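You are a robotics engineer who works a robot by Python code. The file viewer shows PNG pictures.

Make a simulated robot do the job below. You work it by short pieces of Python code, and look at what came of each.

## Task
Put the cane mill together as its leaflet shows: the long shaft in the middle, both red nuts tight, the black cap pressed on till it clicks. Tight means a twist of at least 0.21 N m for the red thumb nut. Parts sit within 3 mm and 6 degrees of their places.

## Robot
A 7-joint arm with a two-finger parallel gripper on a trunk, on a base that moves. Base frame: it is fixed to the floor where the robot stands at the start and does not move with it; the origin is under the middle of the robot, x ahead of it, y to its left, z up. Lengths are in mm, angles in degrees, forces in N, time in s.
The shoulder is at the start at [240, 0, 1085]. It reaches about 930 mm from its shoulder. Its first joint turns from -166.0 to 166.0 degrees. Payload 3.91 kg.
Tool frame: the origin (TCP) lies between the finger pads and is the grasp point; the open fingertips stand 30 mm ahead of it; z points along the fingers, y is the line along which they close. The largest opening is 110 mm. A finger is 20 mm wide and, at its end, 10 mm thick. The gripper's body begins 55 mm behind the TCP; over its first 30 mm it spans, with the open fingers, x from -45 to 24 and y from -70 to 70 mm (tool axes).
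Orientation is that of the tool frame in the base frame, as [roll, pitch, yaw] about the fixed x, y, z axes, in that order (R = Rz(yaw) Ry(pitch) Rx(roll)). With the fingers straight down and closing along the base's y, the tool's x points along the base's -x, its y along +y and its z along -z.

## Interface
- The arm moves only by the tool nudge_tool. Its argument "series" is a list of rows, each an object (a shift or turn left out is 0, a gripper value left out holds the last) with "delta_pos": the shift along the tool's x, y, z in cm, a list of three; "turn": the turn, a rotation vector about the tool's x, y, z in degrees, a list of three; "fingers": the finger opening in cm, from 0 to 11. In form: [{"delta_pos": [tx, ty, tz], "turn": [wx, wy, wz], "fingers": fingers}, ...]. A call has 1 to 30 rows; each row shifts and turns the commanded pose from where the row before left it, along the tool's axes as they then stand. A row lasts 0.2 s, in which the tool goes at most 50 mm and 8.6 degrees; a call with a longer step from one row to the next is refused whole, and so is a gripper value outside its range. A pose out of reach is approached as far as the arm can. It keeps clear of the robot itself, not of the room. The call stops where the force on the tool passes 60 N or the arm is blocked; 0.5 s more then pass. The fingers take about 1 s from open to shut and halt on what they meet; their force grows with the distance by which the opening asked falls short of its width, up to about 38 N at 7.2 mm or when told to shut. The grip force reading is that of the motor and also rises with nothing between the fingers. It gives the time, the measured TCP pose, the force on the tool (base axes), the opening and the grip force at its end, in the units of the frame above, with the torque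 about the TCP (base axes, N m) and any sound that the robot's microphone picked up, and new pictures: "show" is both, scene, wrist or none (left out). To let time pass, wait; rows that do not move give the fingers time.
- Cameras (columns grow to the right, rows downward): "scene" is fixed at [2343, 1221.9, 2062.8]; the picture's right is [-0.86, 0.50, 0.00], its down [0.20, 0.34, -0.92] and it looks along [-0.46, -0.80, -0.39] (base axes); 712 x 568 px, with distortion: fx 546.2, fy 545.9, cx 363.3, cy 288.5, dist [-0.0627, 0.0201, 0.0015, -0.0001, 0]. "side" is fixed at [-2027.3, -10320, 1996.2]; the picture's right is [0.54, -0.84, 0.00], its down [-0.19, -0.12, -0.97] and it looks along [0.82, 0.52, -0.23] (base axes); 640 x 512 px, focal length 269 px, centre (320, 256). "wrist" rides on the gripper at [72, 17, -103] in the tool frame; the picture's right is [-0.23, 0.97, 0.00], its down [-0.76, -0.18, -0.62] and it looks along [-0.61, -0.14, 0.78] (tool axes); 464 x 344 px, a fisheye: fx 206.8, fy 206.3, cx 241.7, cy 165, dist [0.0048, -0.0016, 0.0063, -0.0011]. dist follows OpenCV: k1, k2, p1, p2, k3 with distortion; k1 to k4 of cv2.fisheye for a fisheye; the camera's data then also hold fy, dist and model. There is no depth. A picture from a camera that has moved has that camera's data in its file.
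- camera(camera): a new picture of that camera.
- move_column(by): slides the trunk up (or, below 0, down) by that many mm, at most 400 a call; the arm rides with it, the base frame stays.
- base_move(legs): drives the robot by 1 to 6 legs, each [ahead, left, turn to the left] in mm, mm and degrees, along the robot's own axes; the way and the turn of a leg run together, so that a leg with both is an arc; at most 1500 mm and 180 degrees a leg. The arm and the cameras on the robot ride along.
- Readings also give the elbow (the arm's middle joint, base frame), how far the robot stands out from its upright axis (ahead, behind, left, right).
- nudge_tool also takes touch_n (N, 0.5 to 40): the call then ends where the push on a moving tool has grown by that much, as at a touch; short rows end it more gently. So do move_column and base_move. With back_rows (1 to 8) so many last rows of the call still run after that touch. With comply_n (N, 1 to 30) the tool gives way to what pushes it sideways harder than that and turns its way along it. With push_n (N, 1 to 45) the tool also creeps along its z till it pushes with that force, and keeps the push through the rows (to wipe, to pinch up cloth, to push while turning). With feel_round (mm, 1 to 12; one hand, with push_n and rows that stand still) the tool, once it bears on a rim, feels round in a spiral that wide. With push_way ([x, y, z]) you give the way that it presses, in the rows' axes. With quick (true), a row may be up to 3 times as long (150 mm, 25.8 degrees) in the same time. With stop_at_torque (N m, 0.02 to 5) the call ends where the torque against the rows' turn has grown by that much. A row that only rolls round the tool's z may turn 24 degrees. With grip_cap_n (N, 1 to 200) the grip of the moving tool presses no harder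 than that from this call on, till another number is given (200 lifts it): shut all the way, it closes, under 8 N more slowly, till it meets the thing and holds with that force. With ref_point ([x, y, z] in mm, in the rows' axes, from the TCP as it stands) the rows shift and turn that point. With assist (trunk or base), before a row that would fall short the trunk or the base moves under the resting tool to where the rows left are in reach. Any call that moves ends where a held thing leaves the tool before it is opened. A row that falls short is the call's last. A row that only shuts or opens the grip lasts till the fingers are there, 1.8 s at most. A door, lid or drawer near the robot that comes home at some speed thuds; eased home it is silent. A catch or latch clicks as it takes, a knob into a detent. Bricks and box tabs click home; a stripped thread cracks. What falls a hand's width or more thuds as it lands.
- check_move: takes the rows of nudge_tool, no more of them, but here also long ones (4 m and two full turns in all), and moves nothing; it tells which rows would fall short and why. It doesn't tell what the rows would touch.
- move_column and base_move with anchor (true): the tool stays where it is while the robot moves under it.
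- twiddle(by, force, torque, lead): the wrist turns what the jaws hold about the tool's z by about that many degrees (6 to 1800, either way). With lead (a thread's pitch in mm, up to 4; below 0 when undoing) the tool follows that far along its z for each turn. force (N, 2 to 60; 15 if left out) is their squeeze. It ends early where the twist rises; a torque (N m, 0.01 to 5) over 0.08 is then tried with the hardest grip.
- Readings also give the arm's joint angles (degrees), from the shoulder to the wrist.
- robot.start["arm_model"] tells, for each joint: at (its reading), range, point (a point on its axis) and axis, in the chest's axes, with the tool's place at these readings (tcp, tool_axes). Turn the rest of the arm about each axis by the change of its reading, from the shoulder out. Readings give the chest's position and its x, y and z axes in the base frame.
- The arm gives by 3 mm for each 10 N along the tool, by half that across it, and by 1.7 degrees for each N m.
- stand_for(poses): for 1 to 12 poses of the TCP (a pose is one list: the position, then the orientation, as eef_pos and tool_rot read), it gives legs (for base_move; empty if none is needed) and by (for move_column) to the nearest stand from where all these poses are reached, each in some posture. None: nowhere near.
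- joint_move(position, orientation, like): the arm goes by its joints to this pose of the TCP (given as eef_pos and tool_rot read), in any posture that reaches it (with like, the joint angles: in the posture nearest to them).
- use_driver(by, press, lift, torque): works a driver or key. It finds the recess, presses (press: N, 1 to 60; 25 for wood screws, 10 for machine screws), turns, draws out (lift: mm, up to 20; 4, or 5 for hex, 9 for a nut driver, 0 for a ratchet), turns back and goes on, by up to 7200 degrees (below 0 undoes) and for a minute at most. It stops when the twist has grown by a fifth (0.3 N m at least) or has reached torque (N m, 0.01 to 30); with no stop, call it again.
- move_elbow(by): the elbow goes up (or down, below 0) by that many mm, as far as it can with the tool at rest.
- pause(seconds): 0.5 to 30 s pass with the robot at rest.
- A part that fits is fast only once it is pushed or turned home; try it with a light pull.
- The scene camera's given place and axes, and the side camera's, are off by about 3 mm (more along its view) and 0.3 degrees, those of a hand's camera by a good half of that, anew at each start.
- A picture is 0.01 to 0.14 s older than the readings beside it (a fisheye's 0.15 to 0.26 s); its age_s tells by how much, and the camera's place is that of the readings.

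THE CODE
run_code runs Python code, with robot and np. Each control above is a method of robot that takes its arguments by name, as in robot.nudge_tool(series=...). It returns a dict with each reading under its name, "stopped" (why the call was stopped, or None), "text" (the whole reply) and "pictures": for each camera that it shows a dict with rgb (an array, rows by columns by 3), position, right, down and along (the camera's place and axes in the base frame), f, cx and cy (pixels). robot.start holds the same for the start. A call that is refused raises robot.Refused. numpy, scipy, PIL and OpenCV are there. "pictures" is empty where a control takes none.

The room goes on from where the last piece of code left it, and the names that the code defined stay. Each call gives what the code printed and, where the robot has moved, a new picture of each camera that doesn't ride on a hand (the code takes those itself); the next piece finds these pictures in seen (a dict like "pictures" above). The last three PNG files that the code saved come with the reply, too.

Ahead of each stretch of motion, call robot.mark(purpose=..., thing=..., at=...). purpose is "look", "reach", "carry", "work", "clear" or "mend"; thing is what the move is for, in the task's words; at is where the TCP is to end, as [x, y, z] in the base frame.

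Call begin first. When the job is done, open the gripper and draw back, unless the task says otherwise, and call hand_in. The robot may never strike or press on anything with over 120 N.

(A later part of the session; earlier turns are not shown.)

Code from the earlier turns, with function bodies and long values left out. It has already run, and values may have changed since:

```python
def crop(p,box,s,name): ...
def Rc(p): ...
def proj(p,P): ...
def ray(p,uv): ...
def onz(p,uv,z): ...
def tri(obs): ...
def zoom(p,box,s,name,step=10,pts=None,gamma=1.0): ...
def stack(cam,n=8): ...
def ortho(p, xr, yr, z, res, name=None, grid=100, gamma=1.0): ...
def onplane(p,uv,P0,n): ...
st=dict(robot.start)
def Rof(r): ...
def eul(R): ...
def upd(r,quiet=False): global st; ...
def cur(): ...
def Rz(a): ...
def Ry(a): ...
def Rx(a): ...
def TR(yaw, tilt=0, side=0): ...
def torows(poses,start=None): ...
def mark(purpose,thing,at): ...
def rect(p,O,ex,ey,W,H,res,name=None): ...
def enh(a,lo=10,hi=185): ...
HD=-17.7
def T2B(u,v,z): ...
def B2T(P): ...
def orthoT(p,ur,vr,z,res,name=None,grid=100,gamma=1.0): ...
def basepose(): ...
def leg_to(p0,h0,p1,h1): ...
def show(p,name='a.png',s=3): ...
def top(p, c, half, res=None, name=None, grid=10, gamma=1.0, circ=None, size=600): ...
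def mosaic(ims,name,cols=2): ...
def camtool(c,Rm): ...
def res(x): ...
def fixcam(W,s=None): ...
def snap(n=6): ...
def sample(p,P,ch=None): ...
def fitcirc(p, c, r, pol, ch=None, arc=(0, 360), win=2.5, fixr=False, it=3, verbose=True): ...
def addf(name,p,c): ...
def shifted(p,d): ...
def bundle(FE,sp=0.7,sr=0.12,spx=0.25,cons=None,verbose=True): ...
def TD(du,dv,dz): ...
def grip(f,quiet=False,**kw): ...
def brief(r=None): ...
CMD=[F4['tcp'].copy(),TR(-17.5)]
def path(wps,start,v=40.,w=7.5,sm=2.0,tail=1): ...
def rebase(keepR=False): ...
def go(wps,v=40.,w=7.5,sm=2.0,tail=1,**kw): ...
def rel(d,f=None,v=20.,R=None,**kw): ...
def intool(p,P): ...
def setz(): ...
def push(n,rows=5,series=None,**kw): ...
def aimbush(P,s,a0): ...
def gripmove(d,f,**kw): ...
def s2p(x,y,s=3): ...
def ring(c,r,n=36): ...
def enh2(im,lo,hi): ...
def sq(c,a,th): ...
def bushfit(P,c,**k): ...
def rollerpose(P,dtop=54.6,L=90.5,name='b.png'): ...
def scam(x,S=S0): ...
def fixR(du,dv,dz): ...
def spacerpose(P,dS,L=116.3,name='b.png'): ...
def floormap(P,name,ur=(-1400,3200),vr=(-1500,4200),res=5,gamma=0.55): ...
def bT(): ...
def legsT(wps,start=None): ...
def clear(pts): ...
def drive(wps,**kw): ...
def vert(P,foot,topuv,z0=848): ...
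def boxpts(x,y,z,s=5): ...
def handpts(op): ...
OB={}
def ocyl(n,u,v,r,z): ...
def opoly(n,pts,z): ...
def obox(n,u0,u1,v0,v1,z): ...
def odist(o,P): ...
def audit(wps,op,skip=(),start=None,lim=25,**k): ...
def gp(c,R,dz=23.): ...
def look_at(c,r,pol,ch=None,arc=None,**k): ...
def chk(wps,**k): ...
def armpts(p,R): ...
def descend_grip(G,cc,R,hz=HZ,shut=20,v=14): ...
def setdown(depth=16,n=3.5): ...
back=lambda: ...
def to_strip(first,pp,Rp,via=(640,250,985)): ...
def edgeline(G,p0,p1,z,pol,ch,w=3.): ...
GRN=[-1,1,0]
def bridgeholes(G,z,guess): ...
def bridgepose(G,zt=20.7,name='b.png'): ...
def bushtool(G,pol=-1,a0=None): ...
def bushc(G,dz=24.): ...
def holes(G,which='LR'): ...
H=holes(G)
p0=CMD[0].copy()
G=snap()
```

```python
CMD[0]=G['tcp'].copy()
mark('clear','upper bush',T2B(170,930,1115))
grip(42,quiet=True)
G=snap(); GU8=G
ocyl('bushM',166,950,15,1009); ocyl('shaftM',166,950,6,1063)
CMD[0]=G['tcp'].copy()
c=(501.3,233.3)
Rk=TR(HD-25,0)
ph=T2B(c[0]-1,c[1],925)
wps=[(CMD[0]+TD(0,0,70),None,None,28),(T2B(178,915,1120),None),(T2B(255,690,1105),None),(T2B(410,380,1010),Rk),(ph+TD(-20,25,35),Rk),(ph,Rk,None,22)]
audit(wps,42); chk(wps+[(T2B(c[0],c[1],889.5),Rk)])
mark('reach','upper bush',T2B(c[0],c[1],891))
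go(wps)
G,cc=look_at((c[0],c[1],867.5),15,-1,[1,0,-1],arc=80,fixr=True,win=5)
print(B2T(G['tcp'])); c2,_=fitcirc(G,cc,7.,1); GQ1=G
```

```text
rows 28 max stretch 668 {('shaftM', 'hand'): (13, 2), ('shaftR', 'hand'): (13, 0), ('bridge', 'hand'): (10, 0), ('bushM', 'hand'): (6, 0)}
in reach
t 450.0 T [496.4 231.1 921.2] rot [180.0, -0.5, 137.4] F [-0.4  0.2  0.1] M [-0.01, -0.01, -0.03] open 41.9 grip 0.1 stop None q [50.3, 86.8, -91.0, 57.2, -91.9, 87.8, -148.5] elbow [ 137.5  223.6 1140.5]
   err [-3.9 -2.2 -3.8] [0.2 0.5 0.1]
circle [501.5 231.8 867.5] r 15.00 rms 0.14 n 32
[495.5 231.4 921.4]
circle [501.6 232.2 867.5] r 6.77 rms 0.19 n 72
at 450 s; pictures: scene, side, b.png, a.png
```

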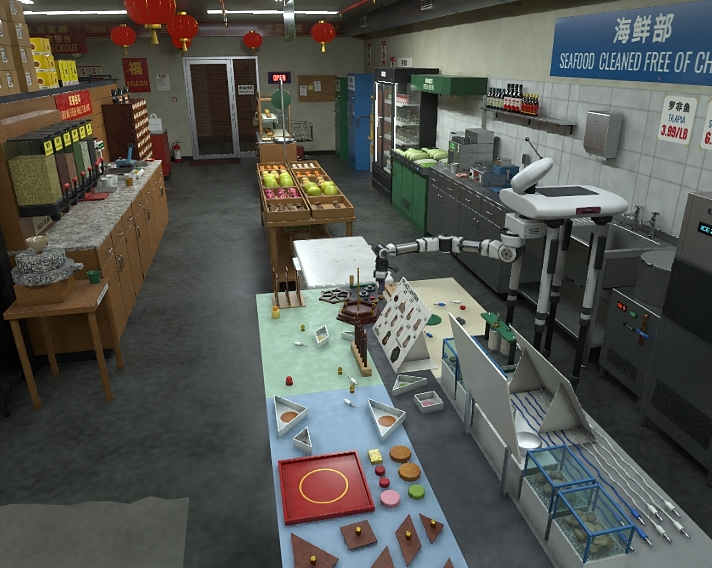

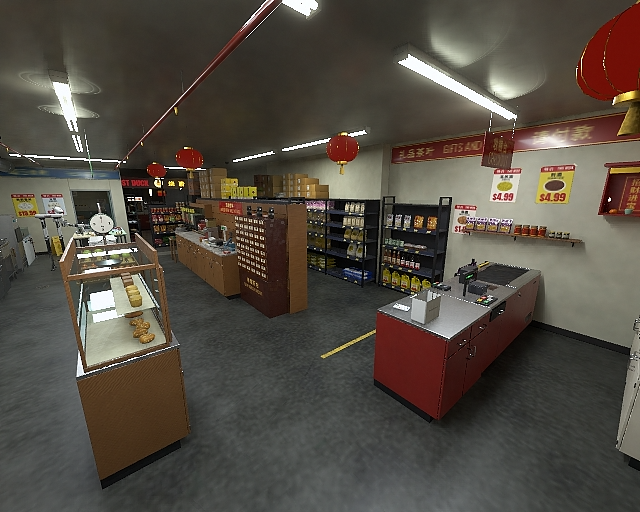

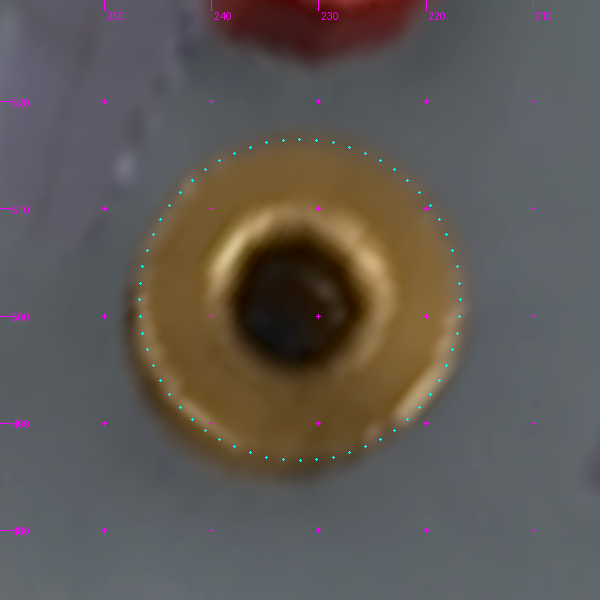

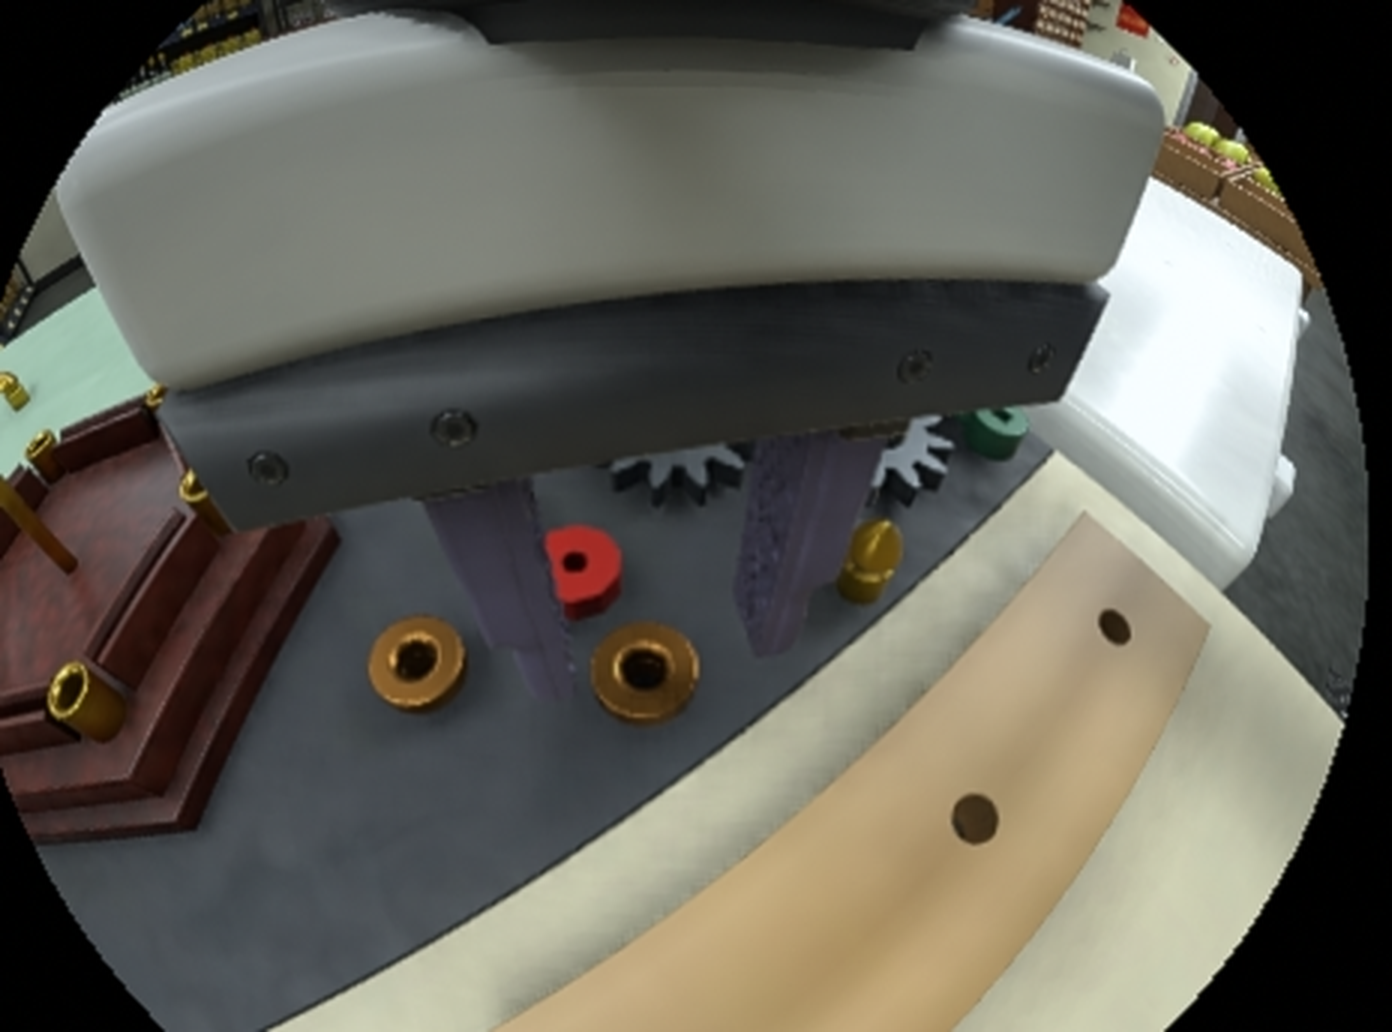

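```python
CMD[0]=G['tcp'].copy()
go([(T2B(501.2,231.9,904),Rk,None,12),(T2B(501.2,231.9,891.5),Rk,None,7)],tail=1)
G=snap(); show(G); print(B2T(G['tcp'])); bushtool(G)
```

```text
t 451.5 T [501.4 233.  890.8] rot [180.0, -0.4, 137.4] F [-0.3  0.1  0.2] M [0.0, -0.02, 0.01] open 41.9 grip 0.1 stop None q [48.4, 84.6, -92.1, 53.8, -92.9, 85.5, -149.7] elbow [ 144.   234.7 1129.8]
   err [ 0.2  1.1 -0.7] [0.2 0.4 0.1]
[502.  232.  891.4]
22 [499.6 232.4 869.4] 14.58 [ 2.2 -0.6 22. ]
24 [500.5 231.7 867.4] 14.81 [ 1.1 -0.9 24. ]
26 [501.3 231.  865.4] 15.05 [-0.  -1.1 26. ]
at 451 s; pictures: scene, side, a.png
```

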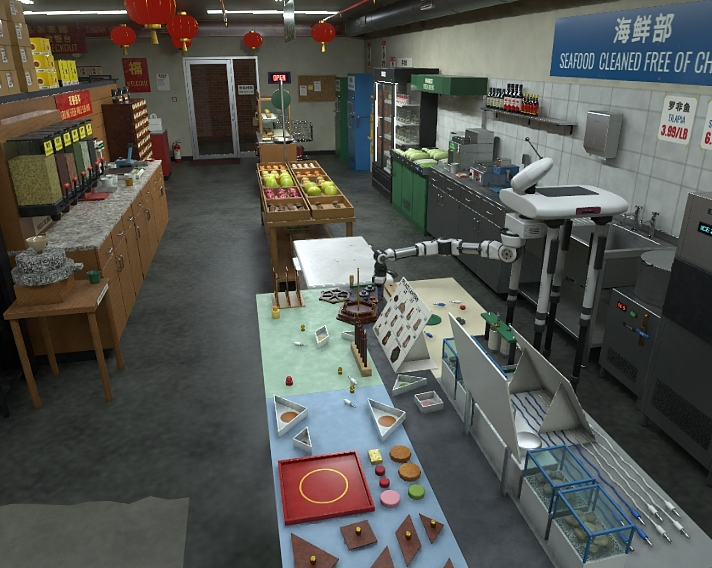

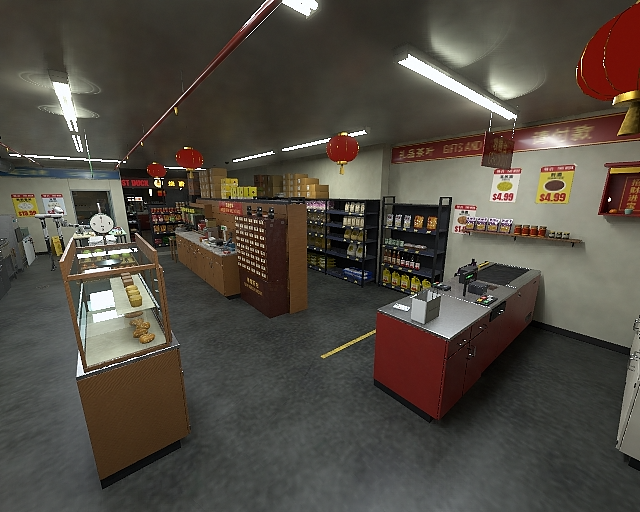

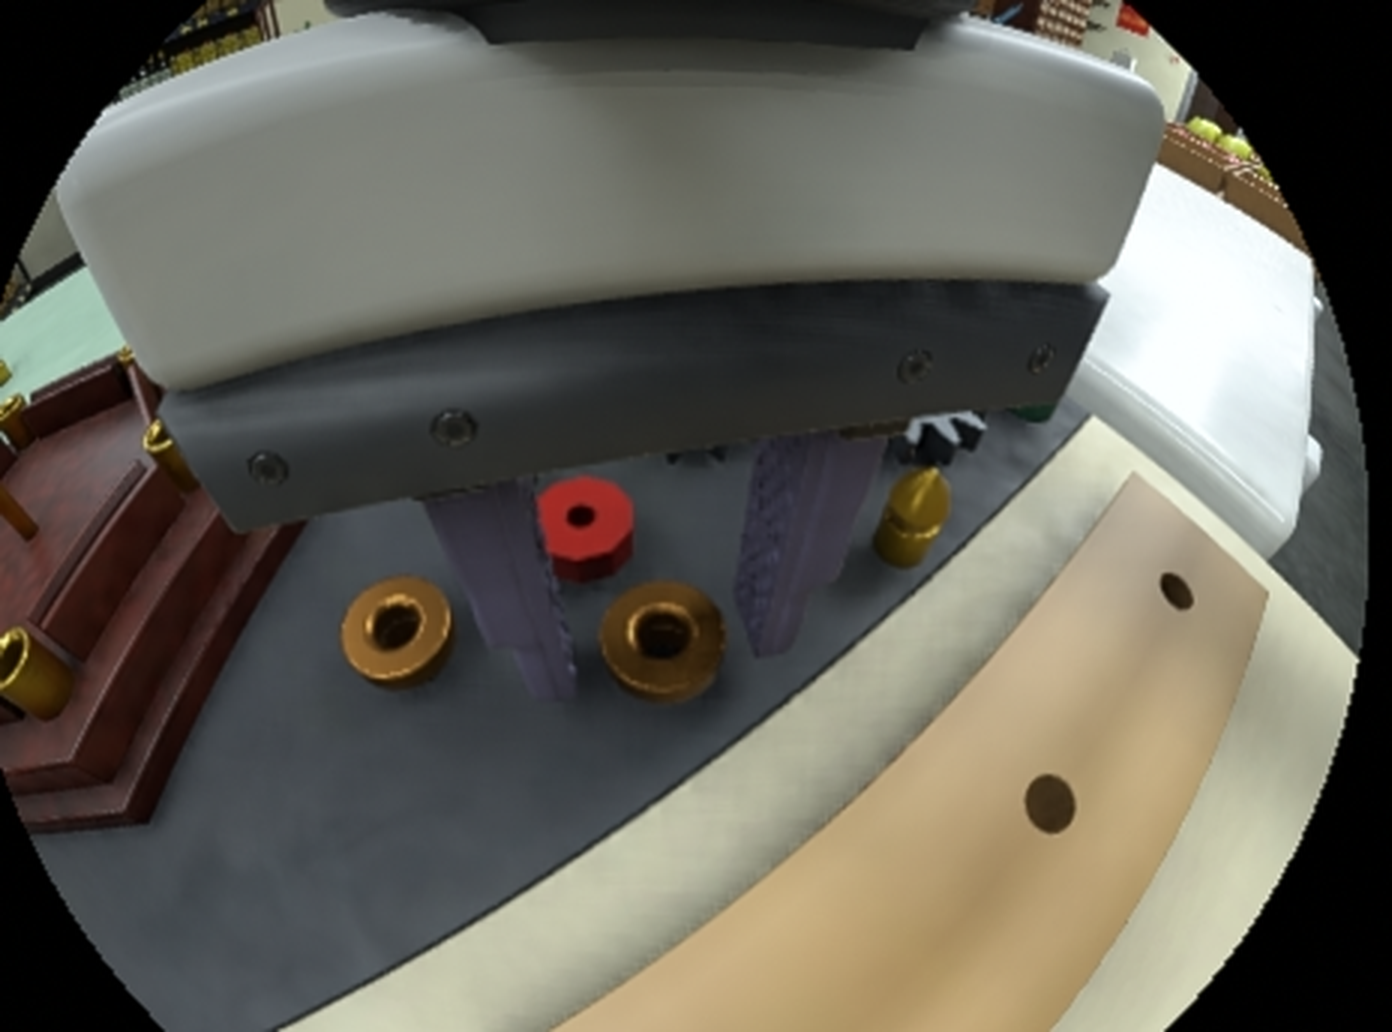

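```python
gripmove((-0.4,-0.7,-1.8),20)
G=snap(); print(B2T(G['tcp'])); bushtool(G)
if 25<st['opening']<31:
    del OB['bushQ']
    Rm=TR(HD-15,0)
    wps=[(CMD[0]+TD(0,0,45),None,None,25),(T2B(420,360,1010),None),(T2B(240,680,1115),TR(HD-20,0)),(T2B(135,900,1125),Rm),(T2B(133,985,1118),Rm,None,30),(T2B(134.5,1001,1092),Rm,None,12)]
    audit(wps,28); chk(wps)
    mark('carry','upper bush',T2B(134.6,1001.4,1032))
    go(wps)
    G=snap(); show(G); GQ3=G; print(B2T(G['tcp'])); bushtool(G); H=holes(G)
    mosaic([top(G,(135,1001,1000),16,gamma=1,circ=[(H['L'][0],H['L'][1],9.85)],size=450),top(G,(135,1001,1032),16,gamma=1,size=450),top(GU8,(135,1001,1032),16,gamma=1,size=450),top(GU8,(135,1001,1000),16,gamma=1,size=450)],'b.png',cols=2)
```

```text
t 452.5 T [501.5 231.6 889.8] rot [180.0, -0.4, 137.4] F [-1.1 -0.2 -0.8] M [0.06, 0.0, 0.0] open 28.4 grip 33.5 stop None q [48.4, 84.5, -92.2, 53.6, -92.9, 85.3, -149.9] elbow [ 145.5  234.2 1127. ]
[500.6 231.8 889.8]
22 [499.8 232.  867.8] 14.77 [ 0.6 -0.1 22. ]
24 [500.7 231.3 865.8] 15.03 [-0.5 -0.4 24. ]
26 [501.6 230.6 863.8] 15.25 [-1.7 -0.6 26. ]
rows 31 max stretch 672 {('nutS', 'hand'): (15, 0)}
in reach
  >> mean force: [-0.26, 0.32, -0.39]
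t 459.1 T [ 137.8 1002.  1095.7] rot [-179.9, -0.3, 147.3] F [ 0.4  0.1 -0.3] M [0.0, -0.02, 0.0] open 28.4 grip 33.2 stop None q [-22.8, 106.3, -89.3, 79.6, -73.7, 93.5, -62.2] elbow [ 188.   645.  1269.7]
   err [3.3 1.  3.7] [-0.   0.3  0. ]
[ 138.1 1001.7 1095.7]
22 [ 136.8 1002.  1073.7] 14.85 [ 1.2 -0.  22. ]
24 [ 137.9 1001.5 1071.7] 15.06 [-0.  -0.3 24. ]
26 [ 138.9 1001.  1069.7] 15.31 [-1.1 -0.5 26. ]
circle [ 135.6 1001.  1000. ] r 9.85 rms 0.28 n 63
circle [ 137.7  896.  1000. ] r 9.85 rms 0.23 n 63
at 459 s; pictures: scene, side, a.png, b.png
```

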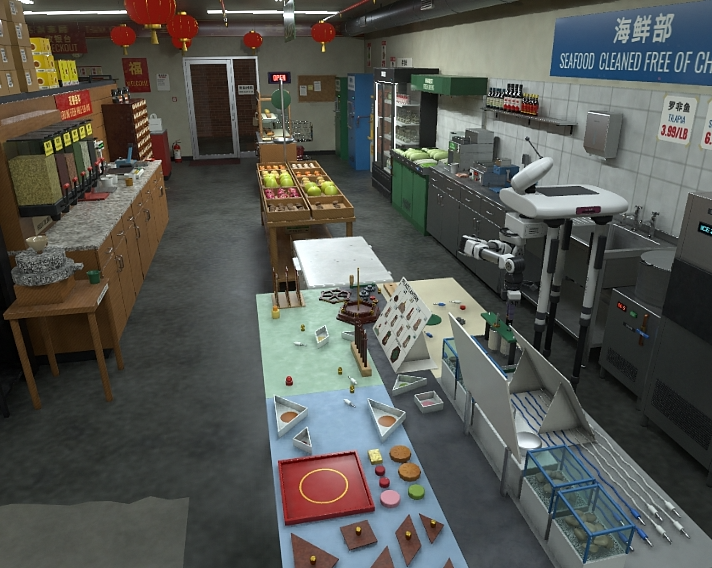

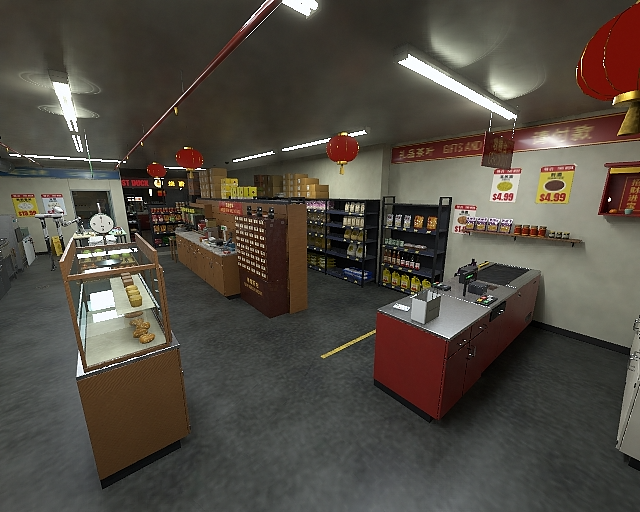

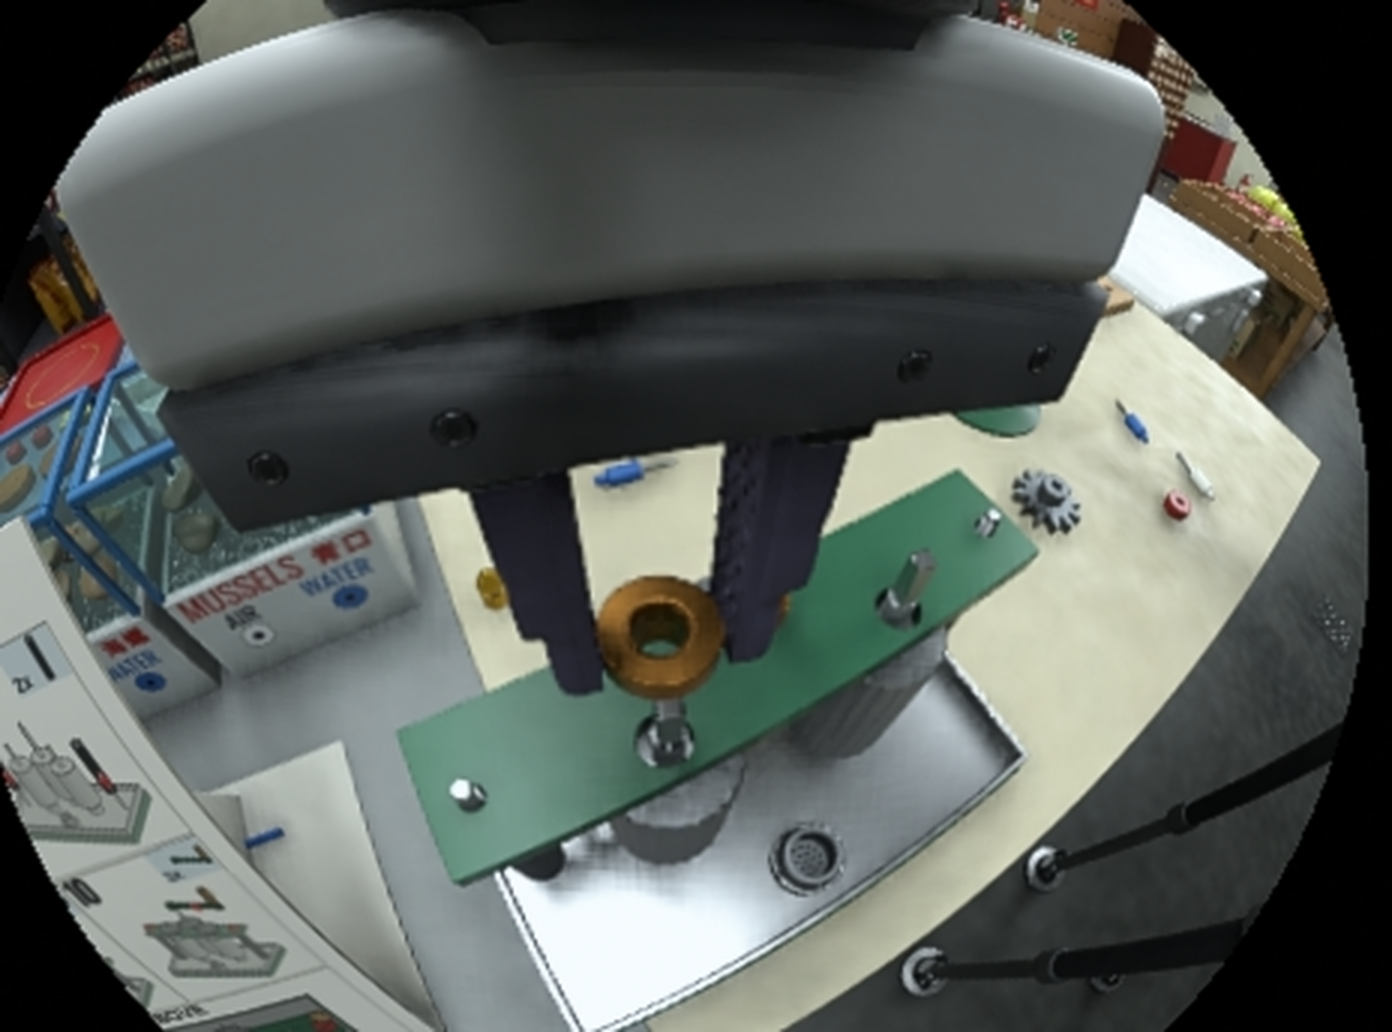

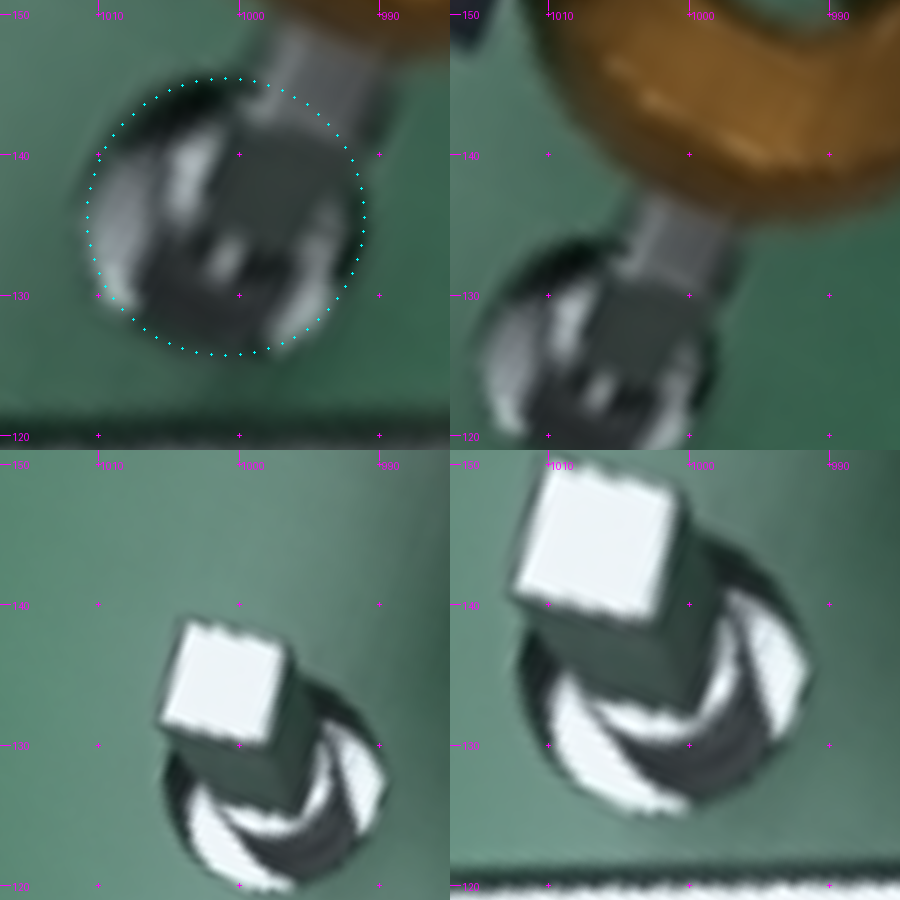

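```python
p0=CMD[0].copy()
r=go([(p0+TD(-2.5,-0.8,-14),None,None,4),(p0+TD(-2.4,-0.7,-48),None,None,4.5)],sm=0,tail=1,touch_n=8)
G=snap(); show(G); GQ4=G; print(B2T(G['tcp'])); bushc(G,23.5); H=holes(G,'R')
def rodtop(G,c,name=None): return top(G,(c[0],c[1],1011.5),12,size=400,grid=5)
mosaic([top(G,(144,1067.7,1011.5),12,size=400,grid=5),top(GQ3,(144,1067.7,1011.5),12,size=400,grid=5)],'b.png')
```

```text
t 462.0 T [ 135.8 1001.7 1046.4] rot [-179.8, -0.4, 147.3] F [-0.3  0.3 -0.1] M [-0.01, 0.04, 0.0] open 28.4 grip 32.8 stop None q [-22.3, 102.9, -92.1, 82.4, -76.5, 89.6, -60.9] elbow [ 190.9  644.7 1245.6]
   err [3.7 1.4 2.4] [-0.1  0.4  0. ]
[ 136.1 1001.  1047.1]
bush [ 136.  1000.6 1023.6] 14.99 [-0.1 -0.3 23.5]
circle [ 138.   896.2 1000. ] r 9.85 rms 0.28 n 63
at 462 s; pictures: scene, side, a.png, b.png
```

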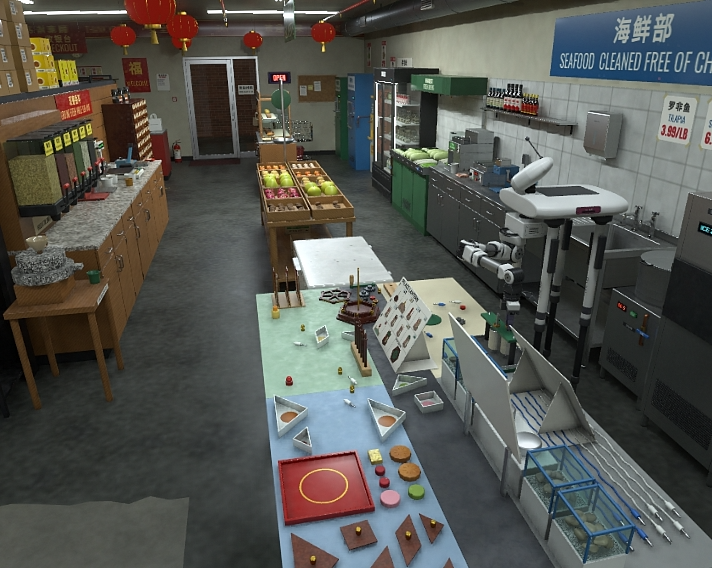

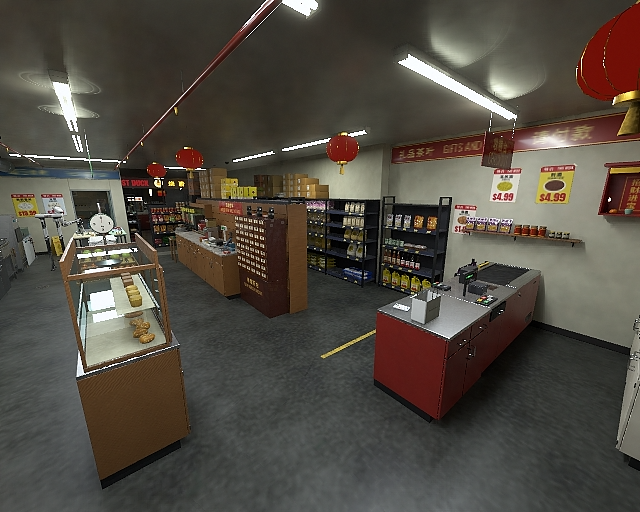

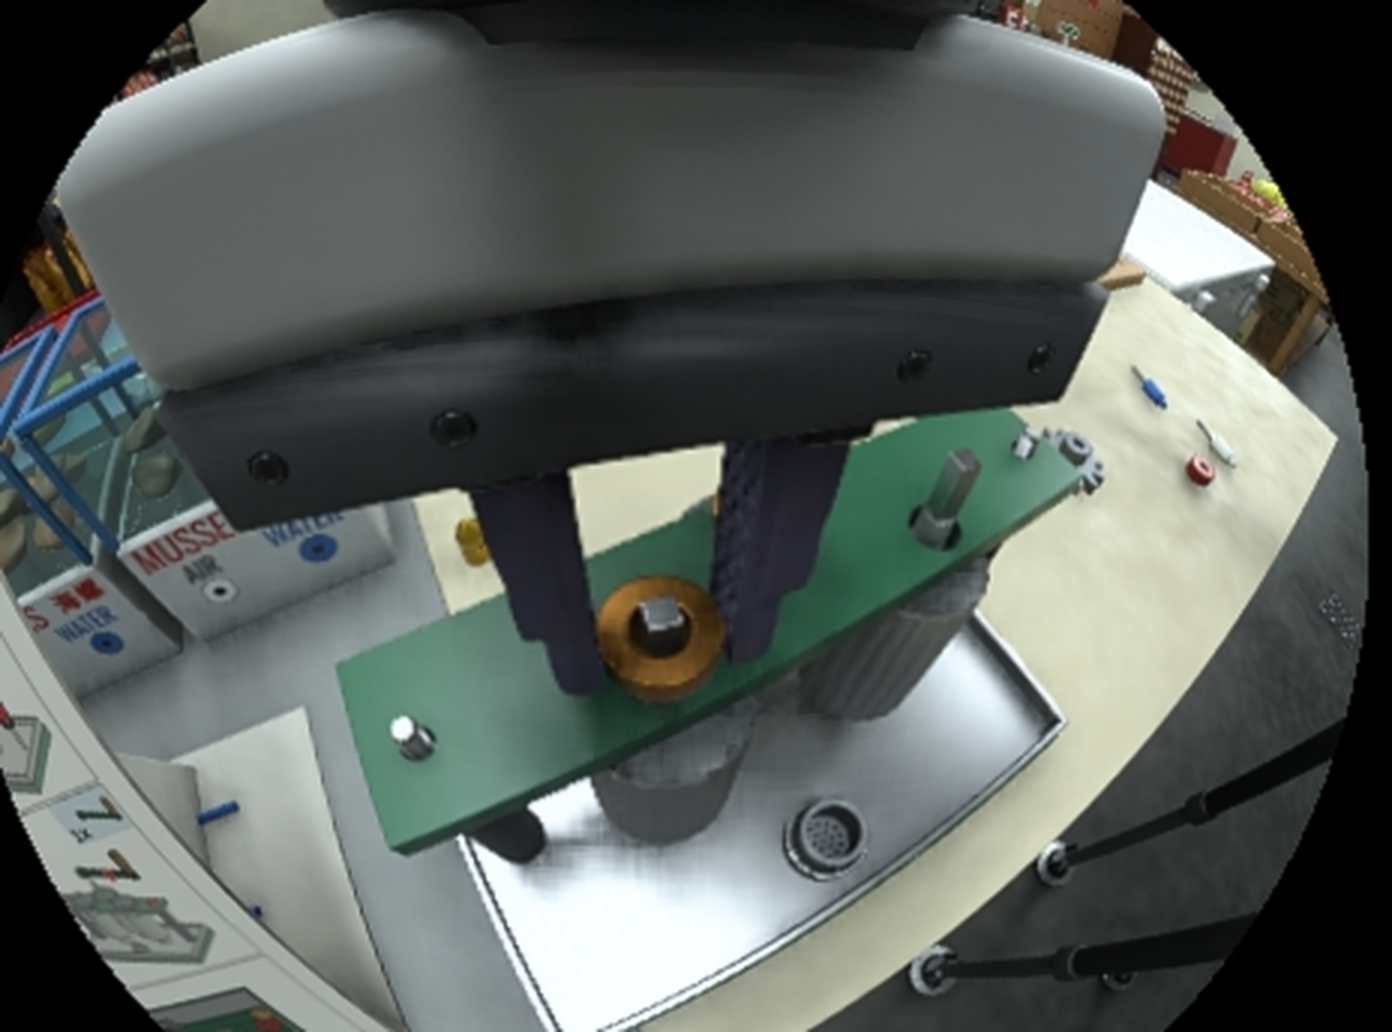

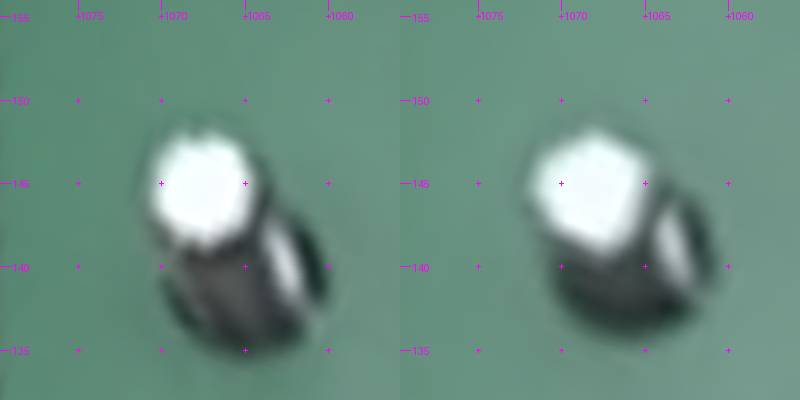

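```python
p0=CMD[0].copy()
r=go([(p0+TD(-0.3,0.1,-21),None,None,3)],sm=0,tail=1,touch_n=12)
G=snap(); show(G); GQ5=G; print(B2T(G['tcp'])); bushc(G,23.5)
```

```text
t 463.9 T [ 136.5 1000.9 1032.5] rot [179.9, -0.4, 147.3] F [-0.  -0.2  8.5] M [-0.05, -0.07, -0.02] open 28.4 grip 32.9 stop None q [-22.3, 101.8, -93.0, 83.0, -77.6, 88.4, -60.5] elbow [ 194.4  646.  1239.4]
   err [4.7 0.5 9.5] [ 0.2  0.4 -0. ]
[ 136.4 1000.7 1033.3]
bush [ 136.6 1000.3 1009.8] 14.91 [-0.4 -0.4 23.5]
at 464 s; pictures: scene, side, a.png
```

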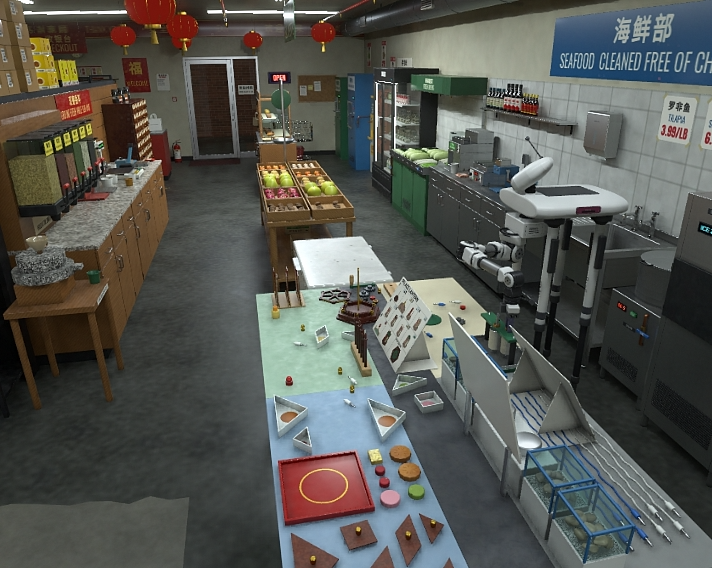

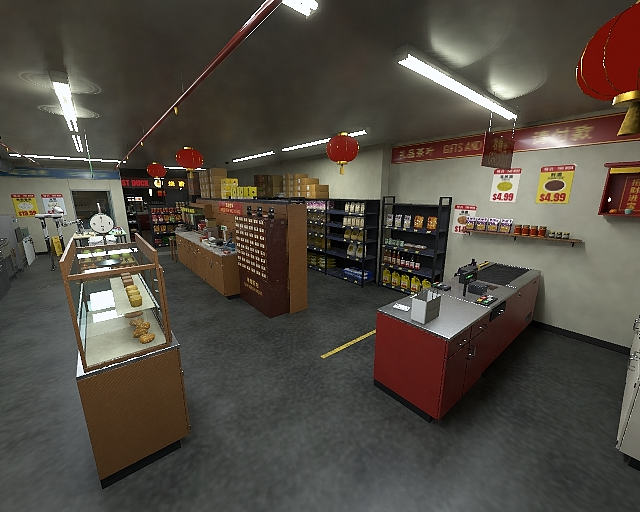

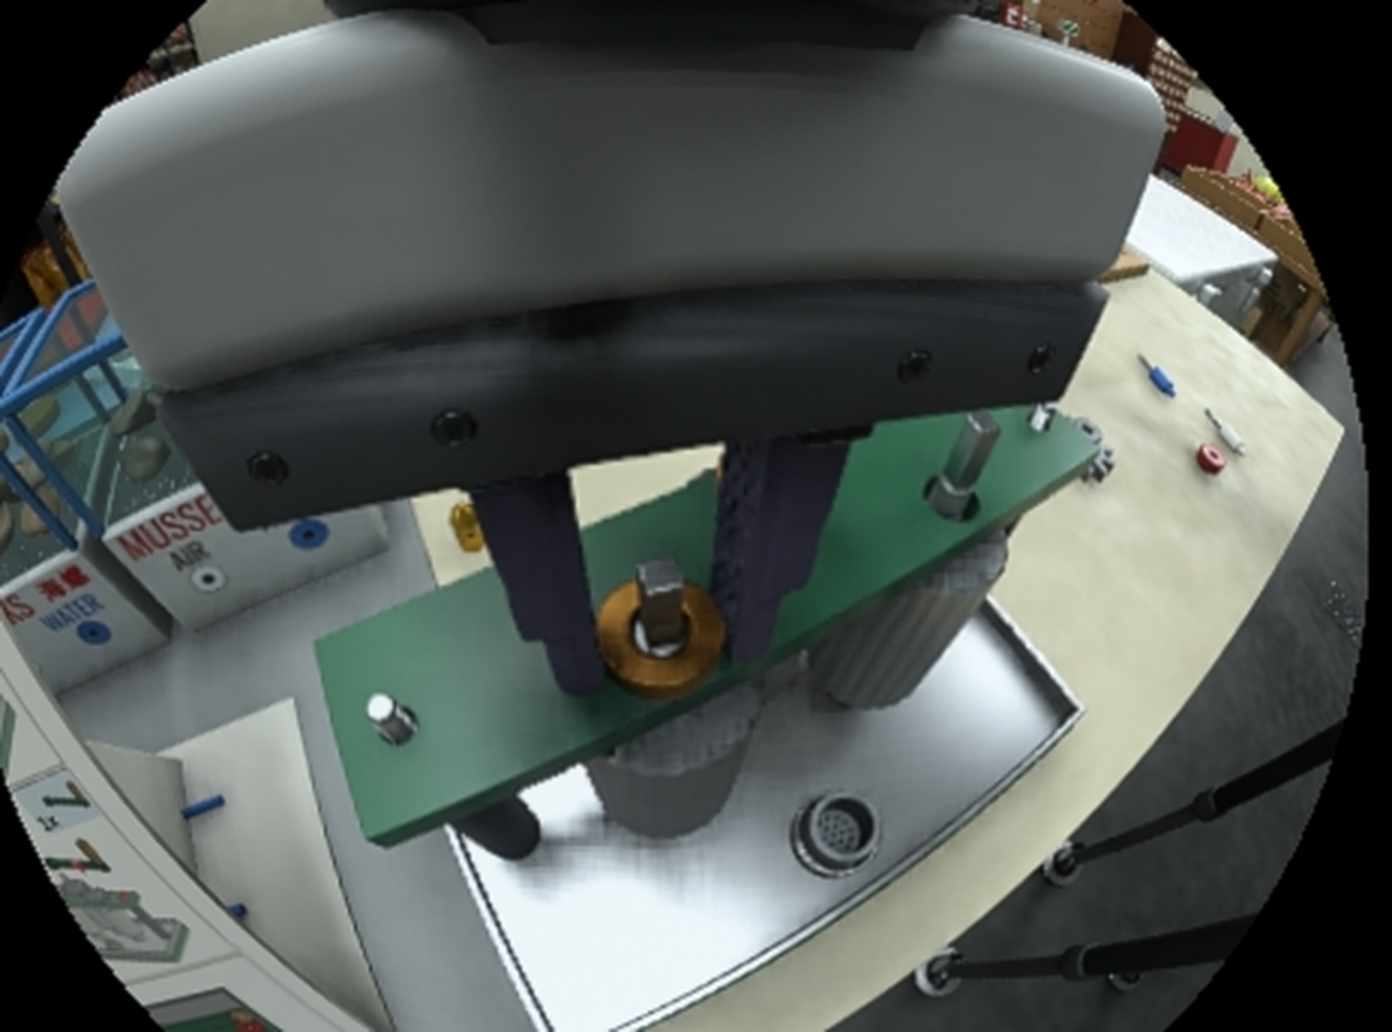

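```python
mark('clear','upper bush',T2B(135,980,1115))
r=robot.nudge_tool(series=[{'delta_pos':[0,0,-0.45],'fingers':4.2},{'fingers':4.2},{'fingers':4.2}]); upd(r,True); brief()
G=snap(); GQ6=G
ocyl('bushL',135,1001,15,1009)
CMD[0]=G['tcp'].copy()
c=(543.7,286)
Rk=TR(HD-25,0)
ph=T2B(c[0]+1,c[1]+1,927)
wps=[(CMD[0]+TD(0,0,65),None,None,28),(T2B(135,960,1120),None),(T2B(245,700,1105),None),(T2B(430,410,1010),Rk),(ph+TD(-22,22,35),Rk),(ph,Rk,None,22)]
audit(wps,42); chk(wps+[(T2B(c[0],c[1],889.5),Rk)])
mark('reach','upper bush',T2B(c[0],c[1],890))
go(wps)
G,cc=look_at((c[0],c[1],866.5),15,-1,[1,0,-1],arc=80,fixr=True,win=5)
print(B2T(G['tcp'])); c2,_=fitcirc(G,cc,7.,1); GR1=G
```

```text
t 464.6 T [ 136.7  999.6 1032.7] rot [179.9, -0.3, 147.3] F [ 0.8 -1.1  0.7] M [-0.02, -0.02, -0.01] open 41.6 grip 0.0 stop None q [-22.1, 102.0, -93.0, 83.3, -77.6, 88.4, -60.4] elbow [ 191.6  645.  1238.5]
rows 29 max stretch 693 {('shaftL', 'hand'): (14, 0), ('bridge', 'hand'): (11, 0), ('bushM', 'hand'): (18, 0), ('bushL', 'hand'): (6, 0), ('shaftM', 'hand'): (24, 3)}
in reach
t 470.6 T [540.6 288.2 919.7] rot [-179.8, -0.6, 137.2] F [-0.1 -0.1 -0.3] M [-0.01, -0.01, 0.03] open 41.6 grip 0.1 stop None q [38.8, 87.1, -92.1, 45.6, -90.4, 87.1, -148.3] elbow [ 180.5  282.2 1148.8]
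   err [-4.1  1.2 -7.3] [ 0.1  0.6 -0.1]
circle [544.2 284.  866.5] r 15.00 rms 0.11 n 32
[540.7 287.6 920.5]
circle [544.3 284.2 866.5] r 6.85 rms 0.19 n 72
at 471 s; pictures: scene, side, b.png, a.png
```

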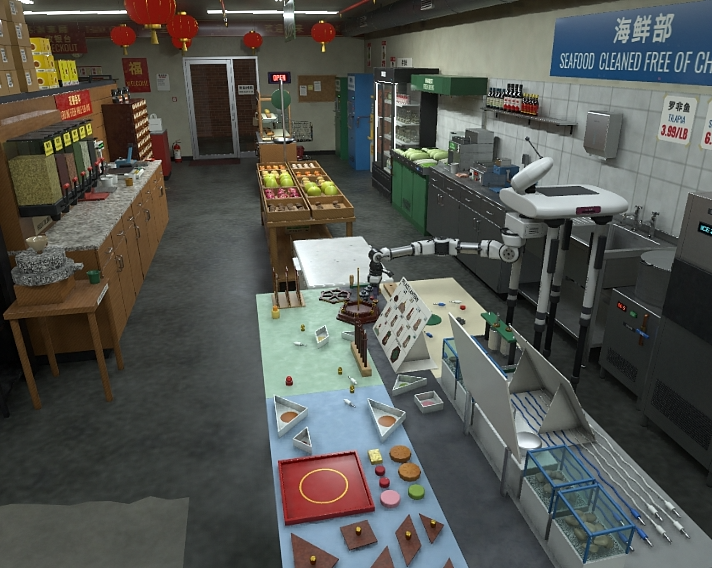

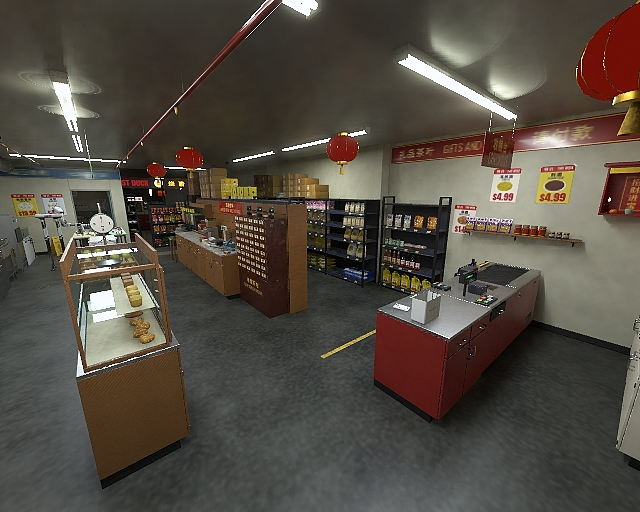

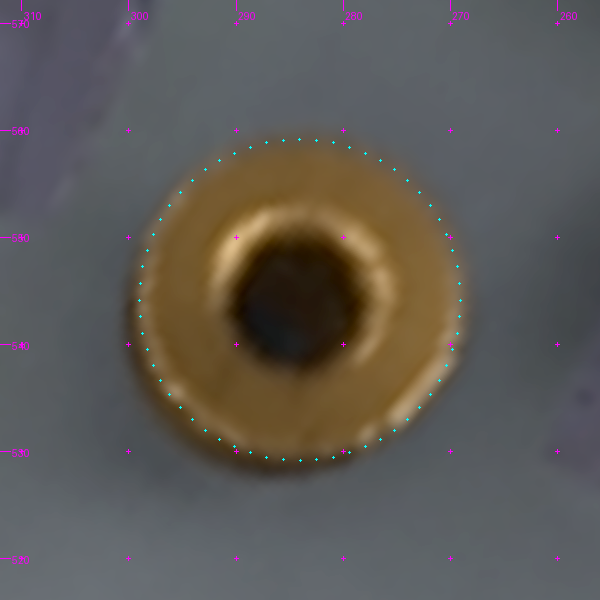

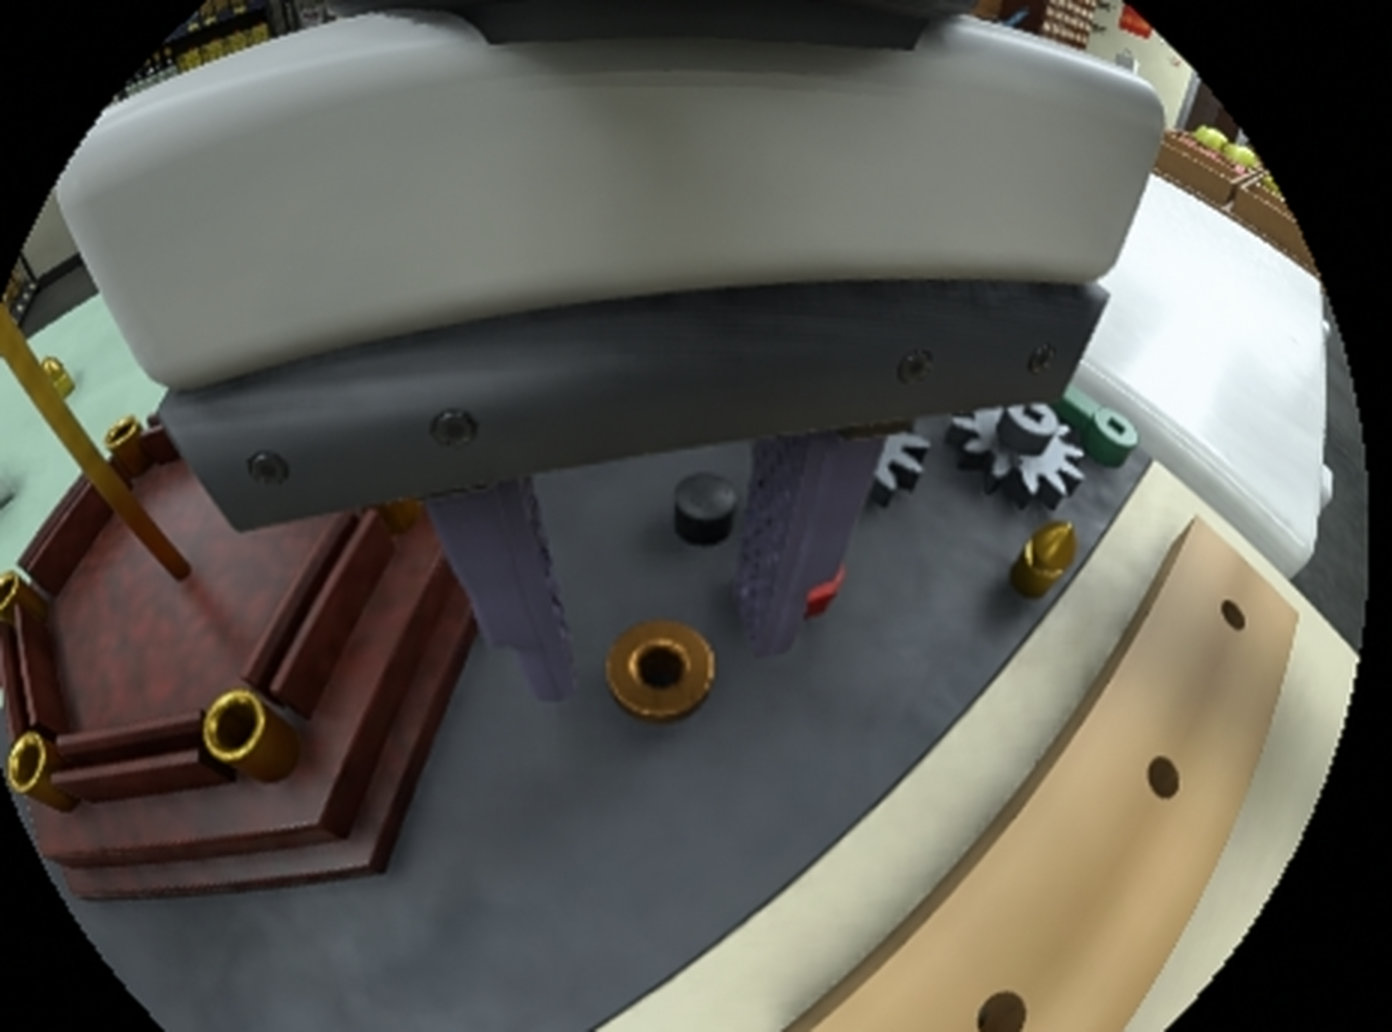

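```python
CMD[0]=G['tcp'].copy()
go([(T2B(544,284.3,903),Rk,None,12),(T2B(544,284.3,890.5),Rk,None,7)],tail=1)
G=snap(); show(G); print(B2T(G['tcp'])); bushtool(G)
```

```text
t 472.1 T [546.3 284.5 891.3] rot [-179.8, -0.5, 137.2] F [-0.6  0.4 -0.8] M [0.0, -0.01, -0.03] open 41.6 grip 0.1 stop None q [36.6, 84.9, -92.9, 41.0, -91.1, 84.8, -150.6] elbow [ 190.6  295.2 1131.3]
   err [2.3 0.2 0.8] [ 0.   0.5 -0.1]
[546.3 284.4 892. ]
22 [542.9 285.7 870. ] 14.83 [ 3.4 -0.2 22. ]
24 [543.8 285.1 868. ] 15.09 [ 2.4 -0.4 24. ]
26 [544.6 284.4 866. ] 15.32 [ 1.3 -0.7 26. ]
at 472 s; pictures: scene, side, a.png
```

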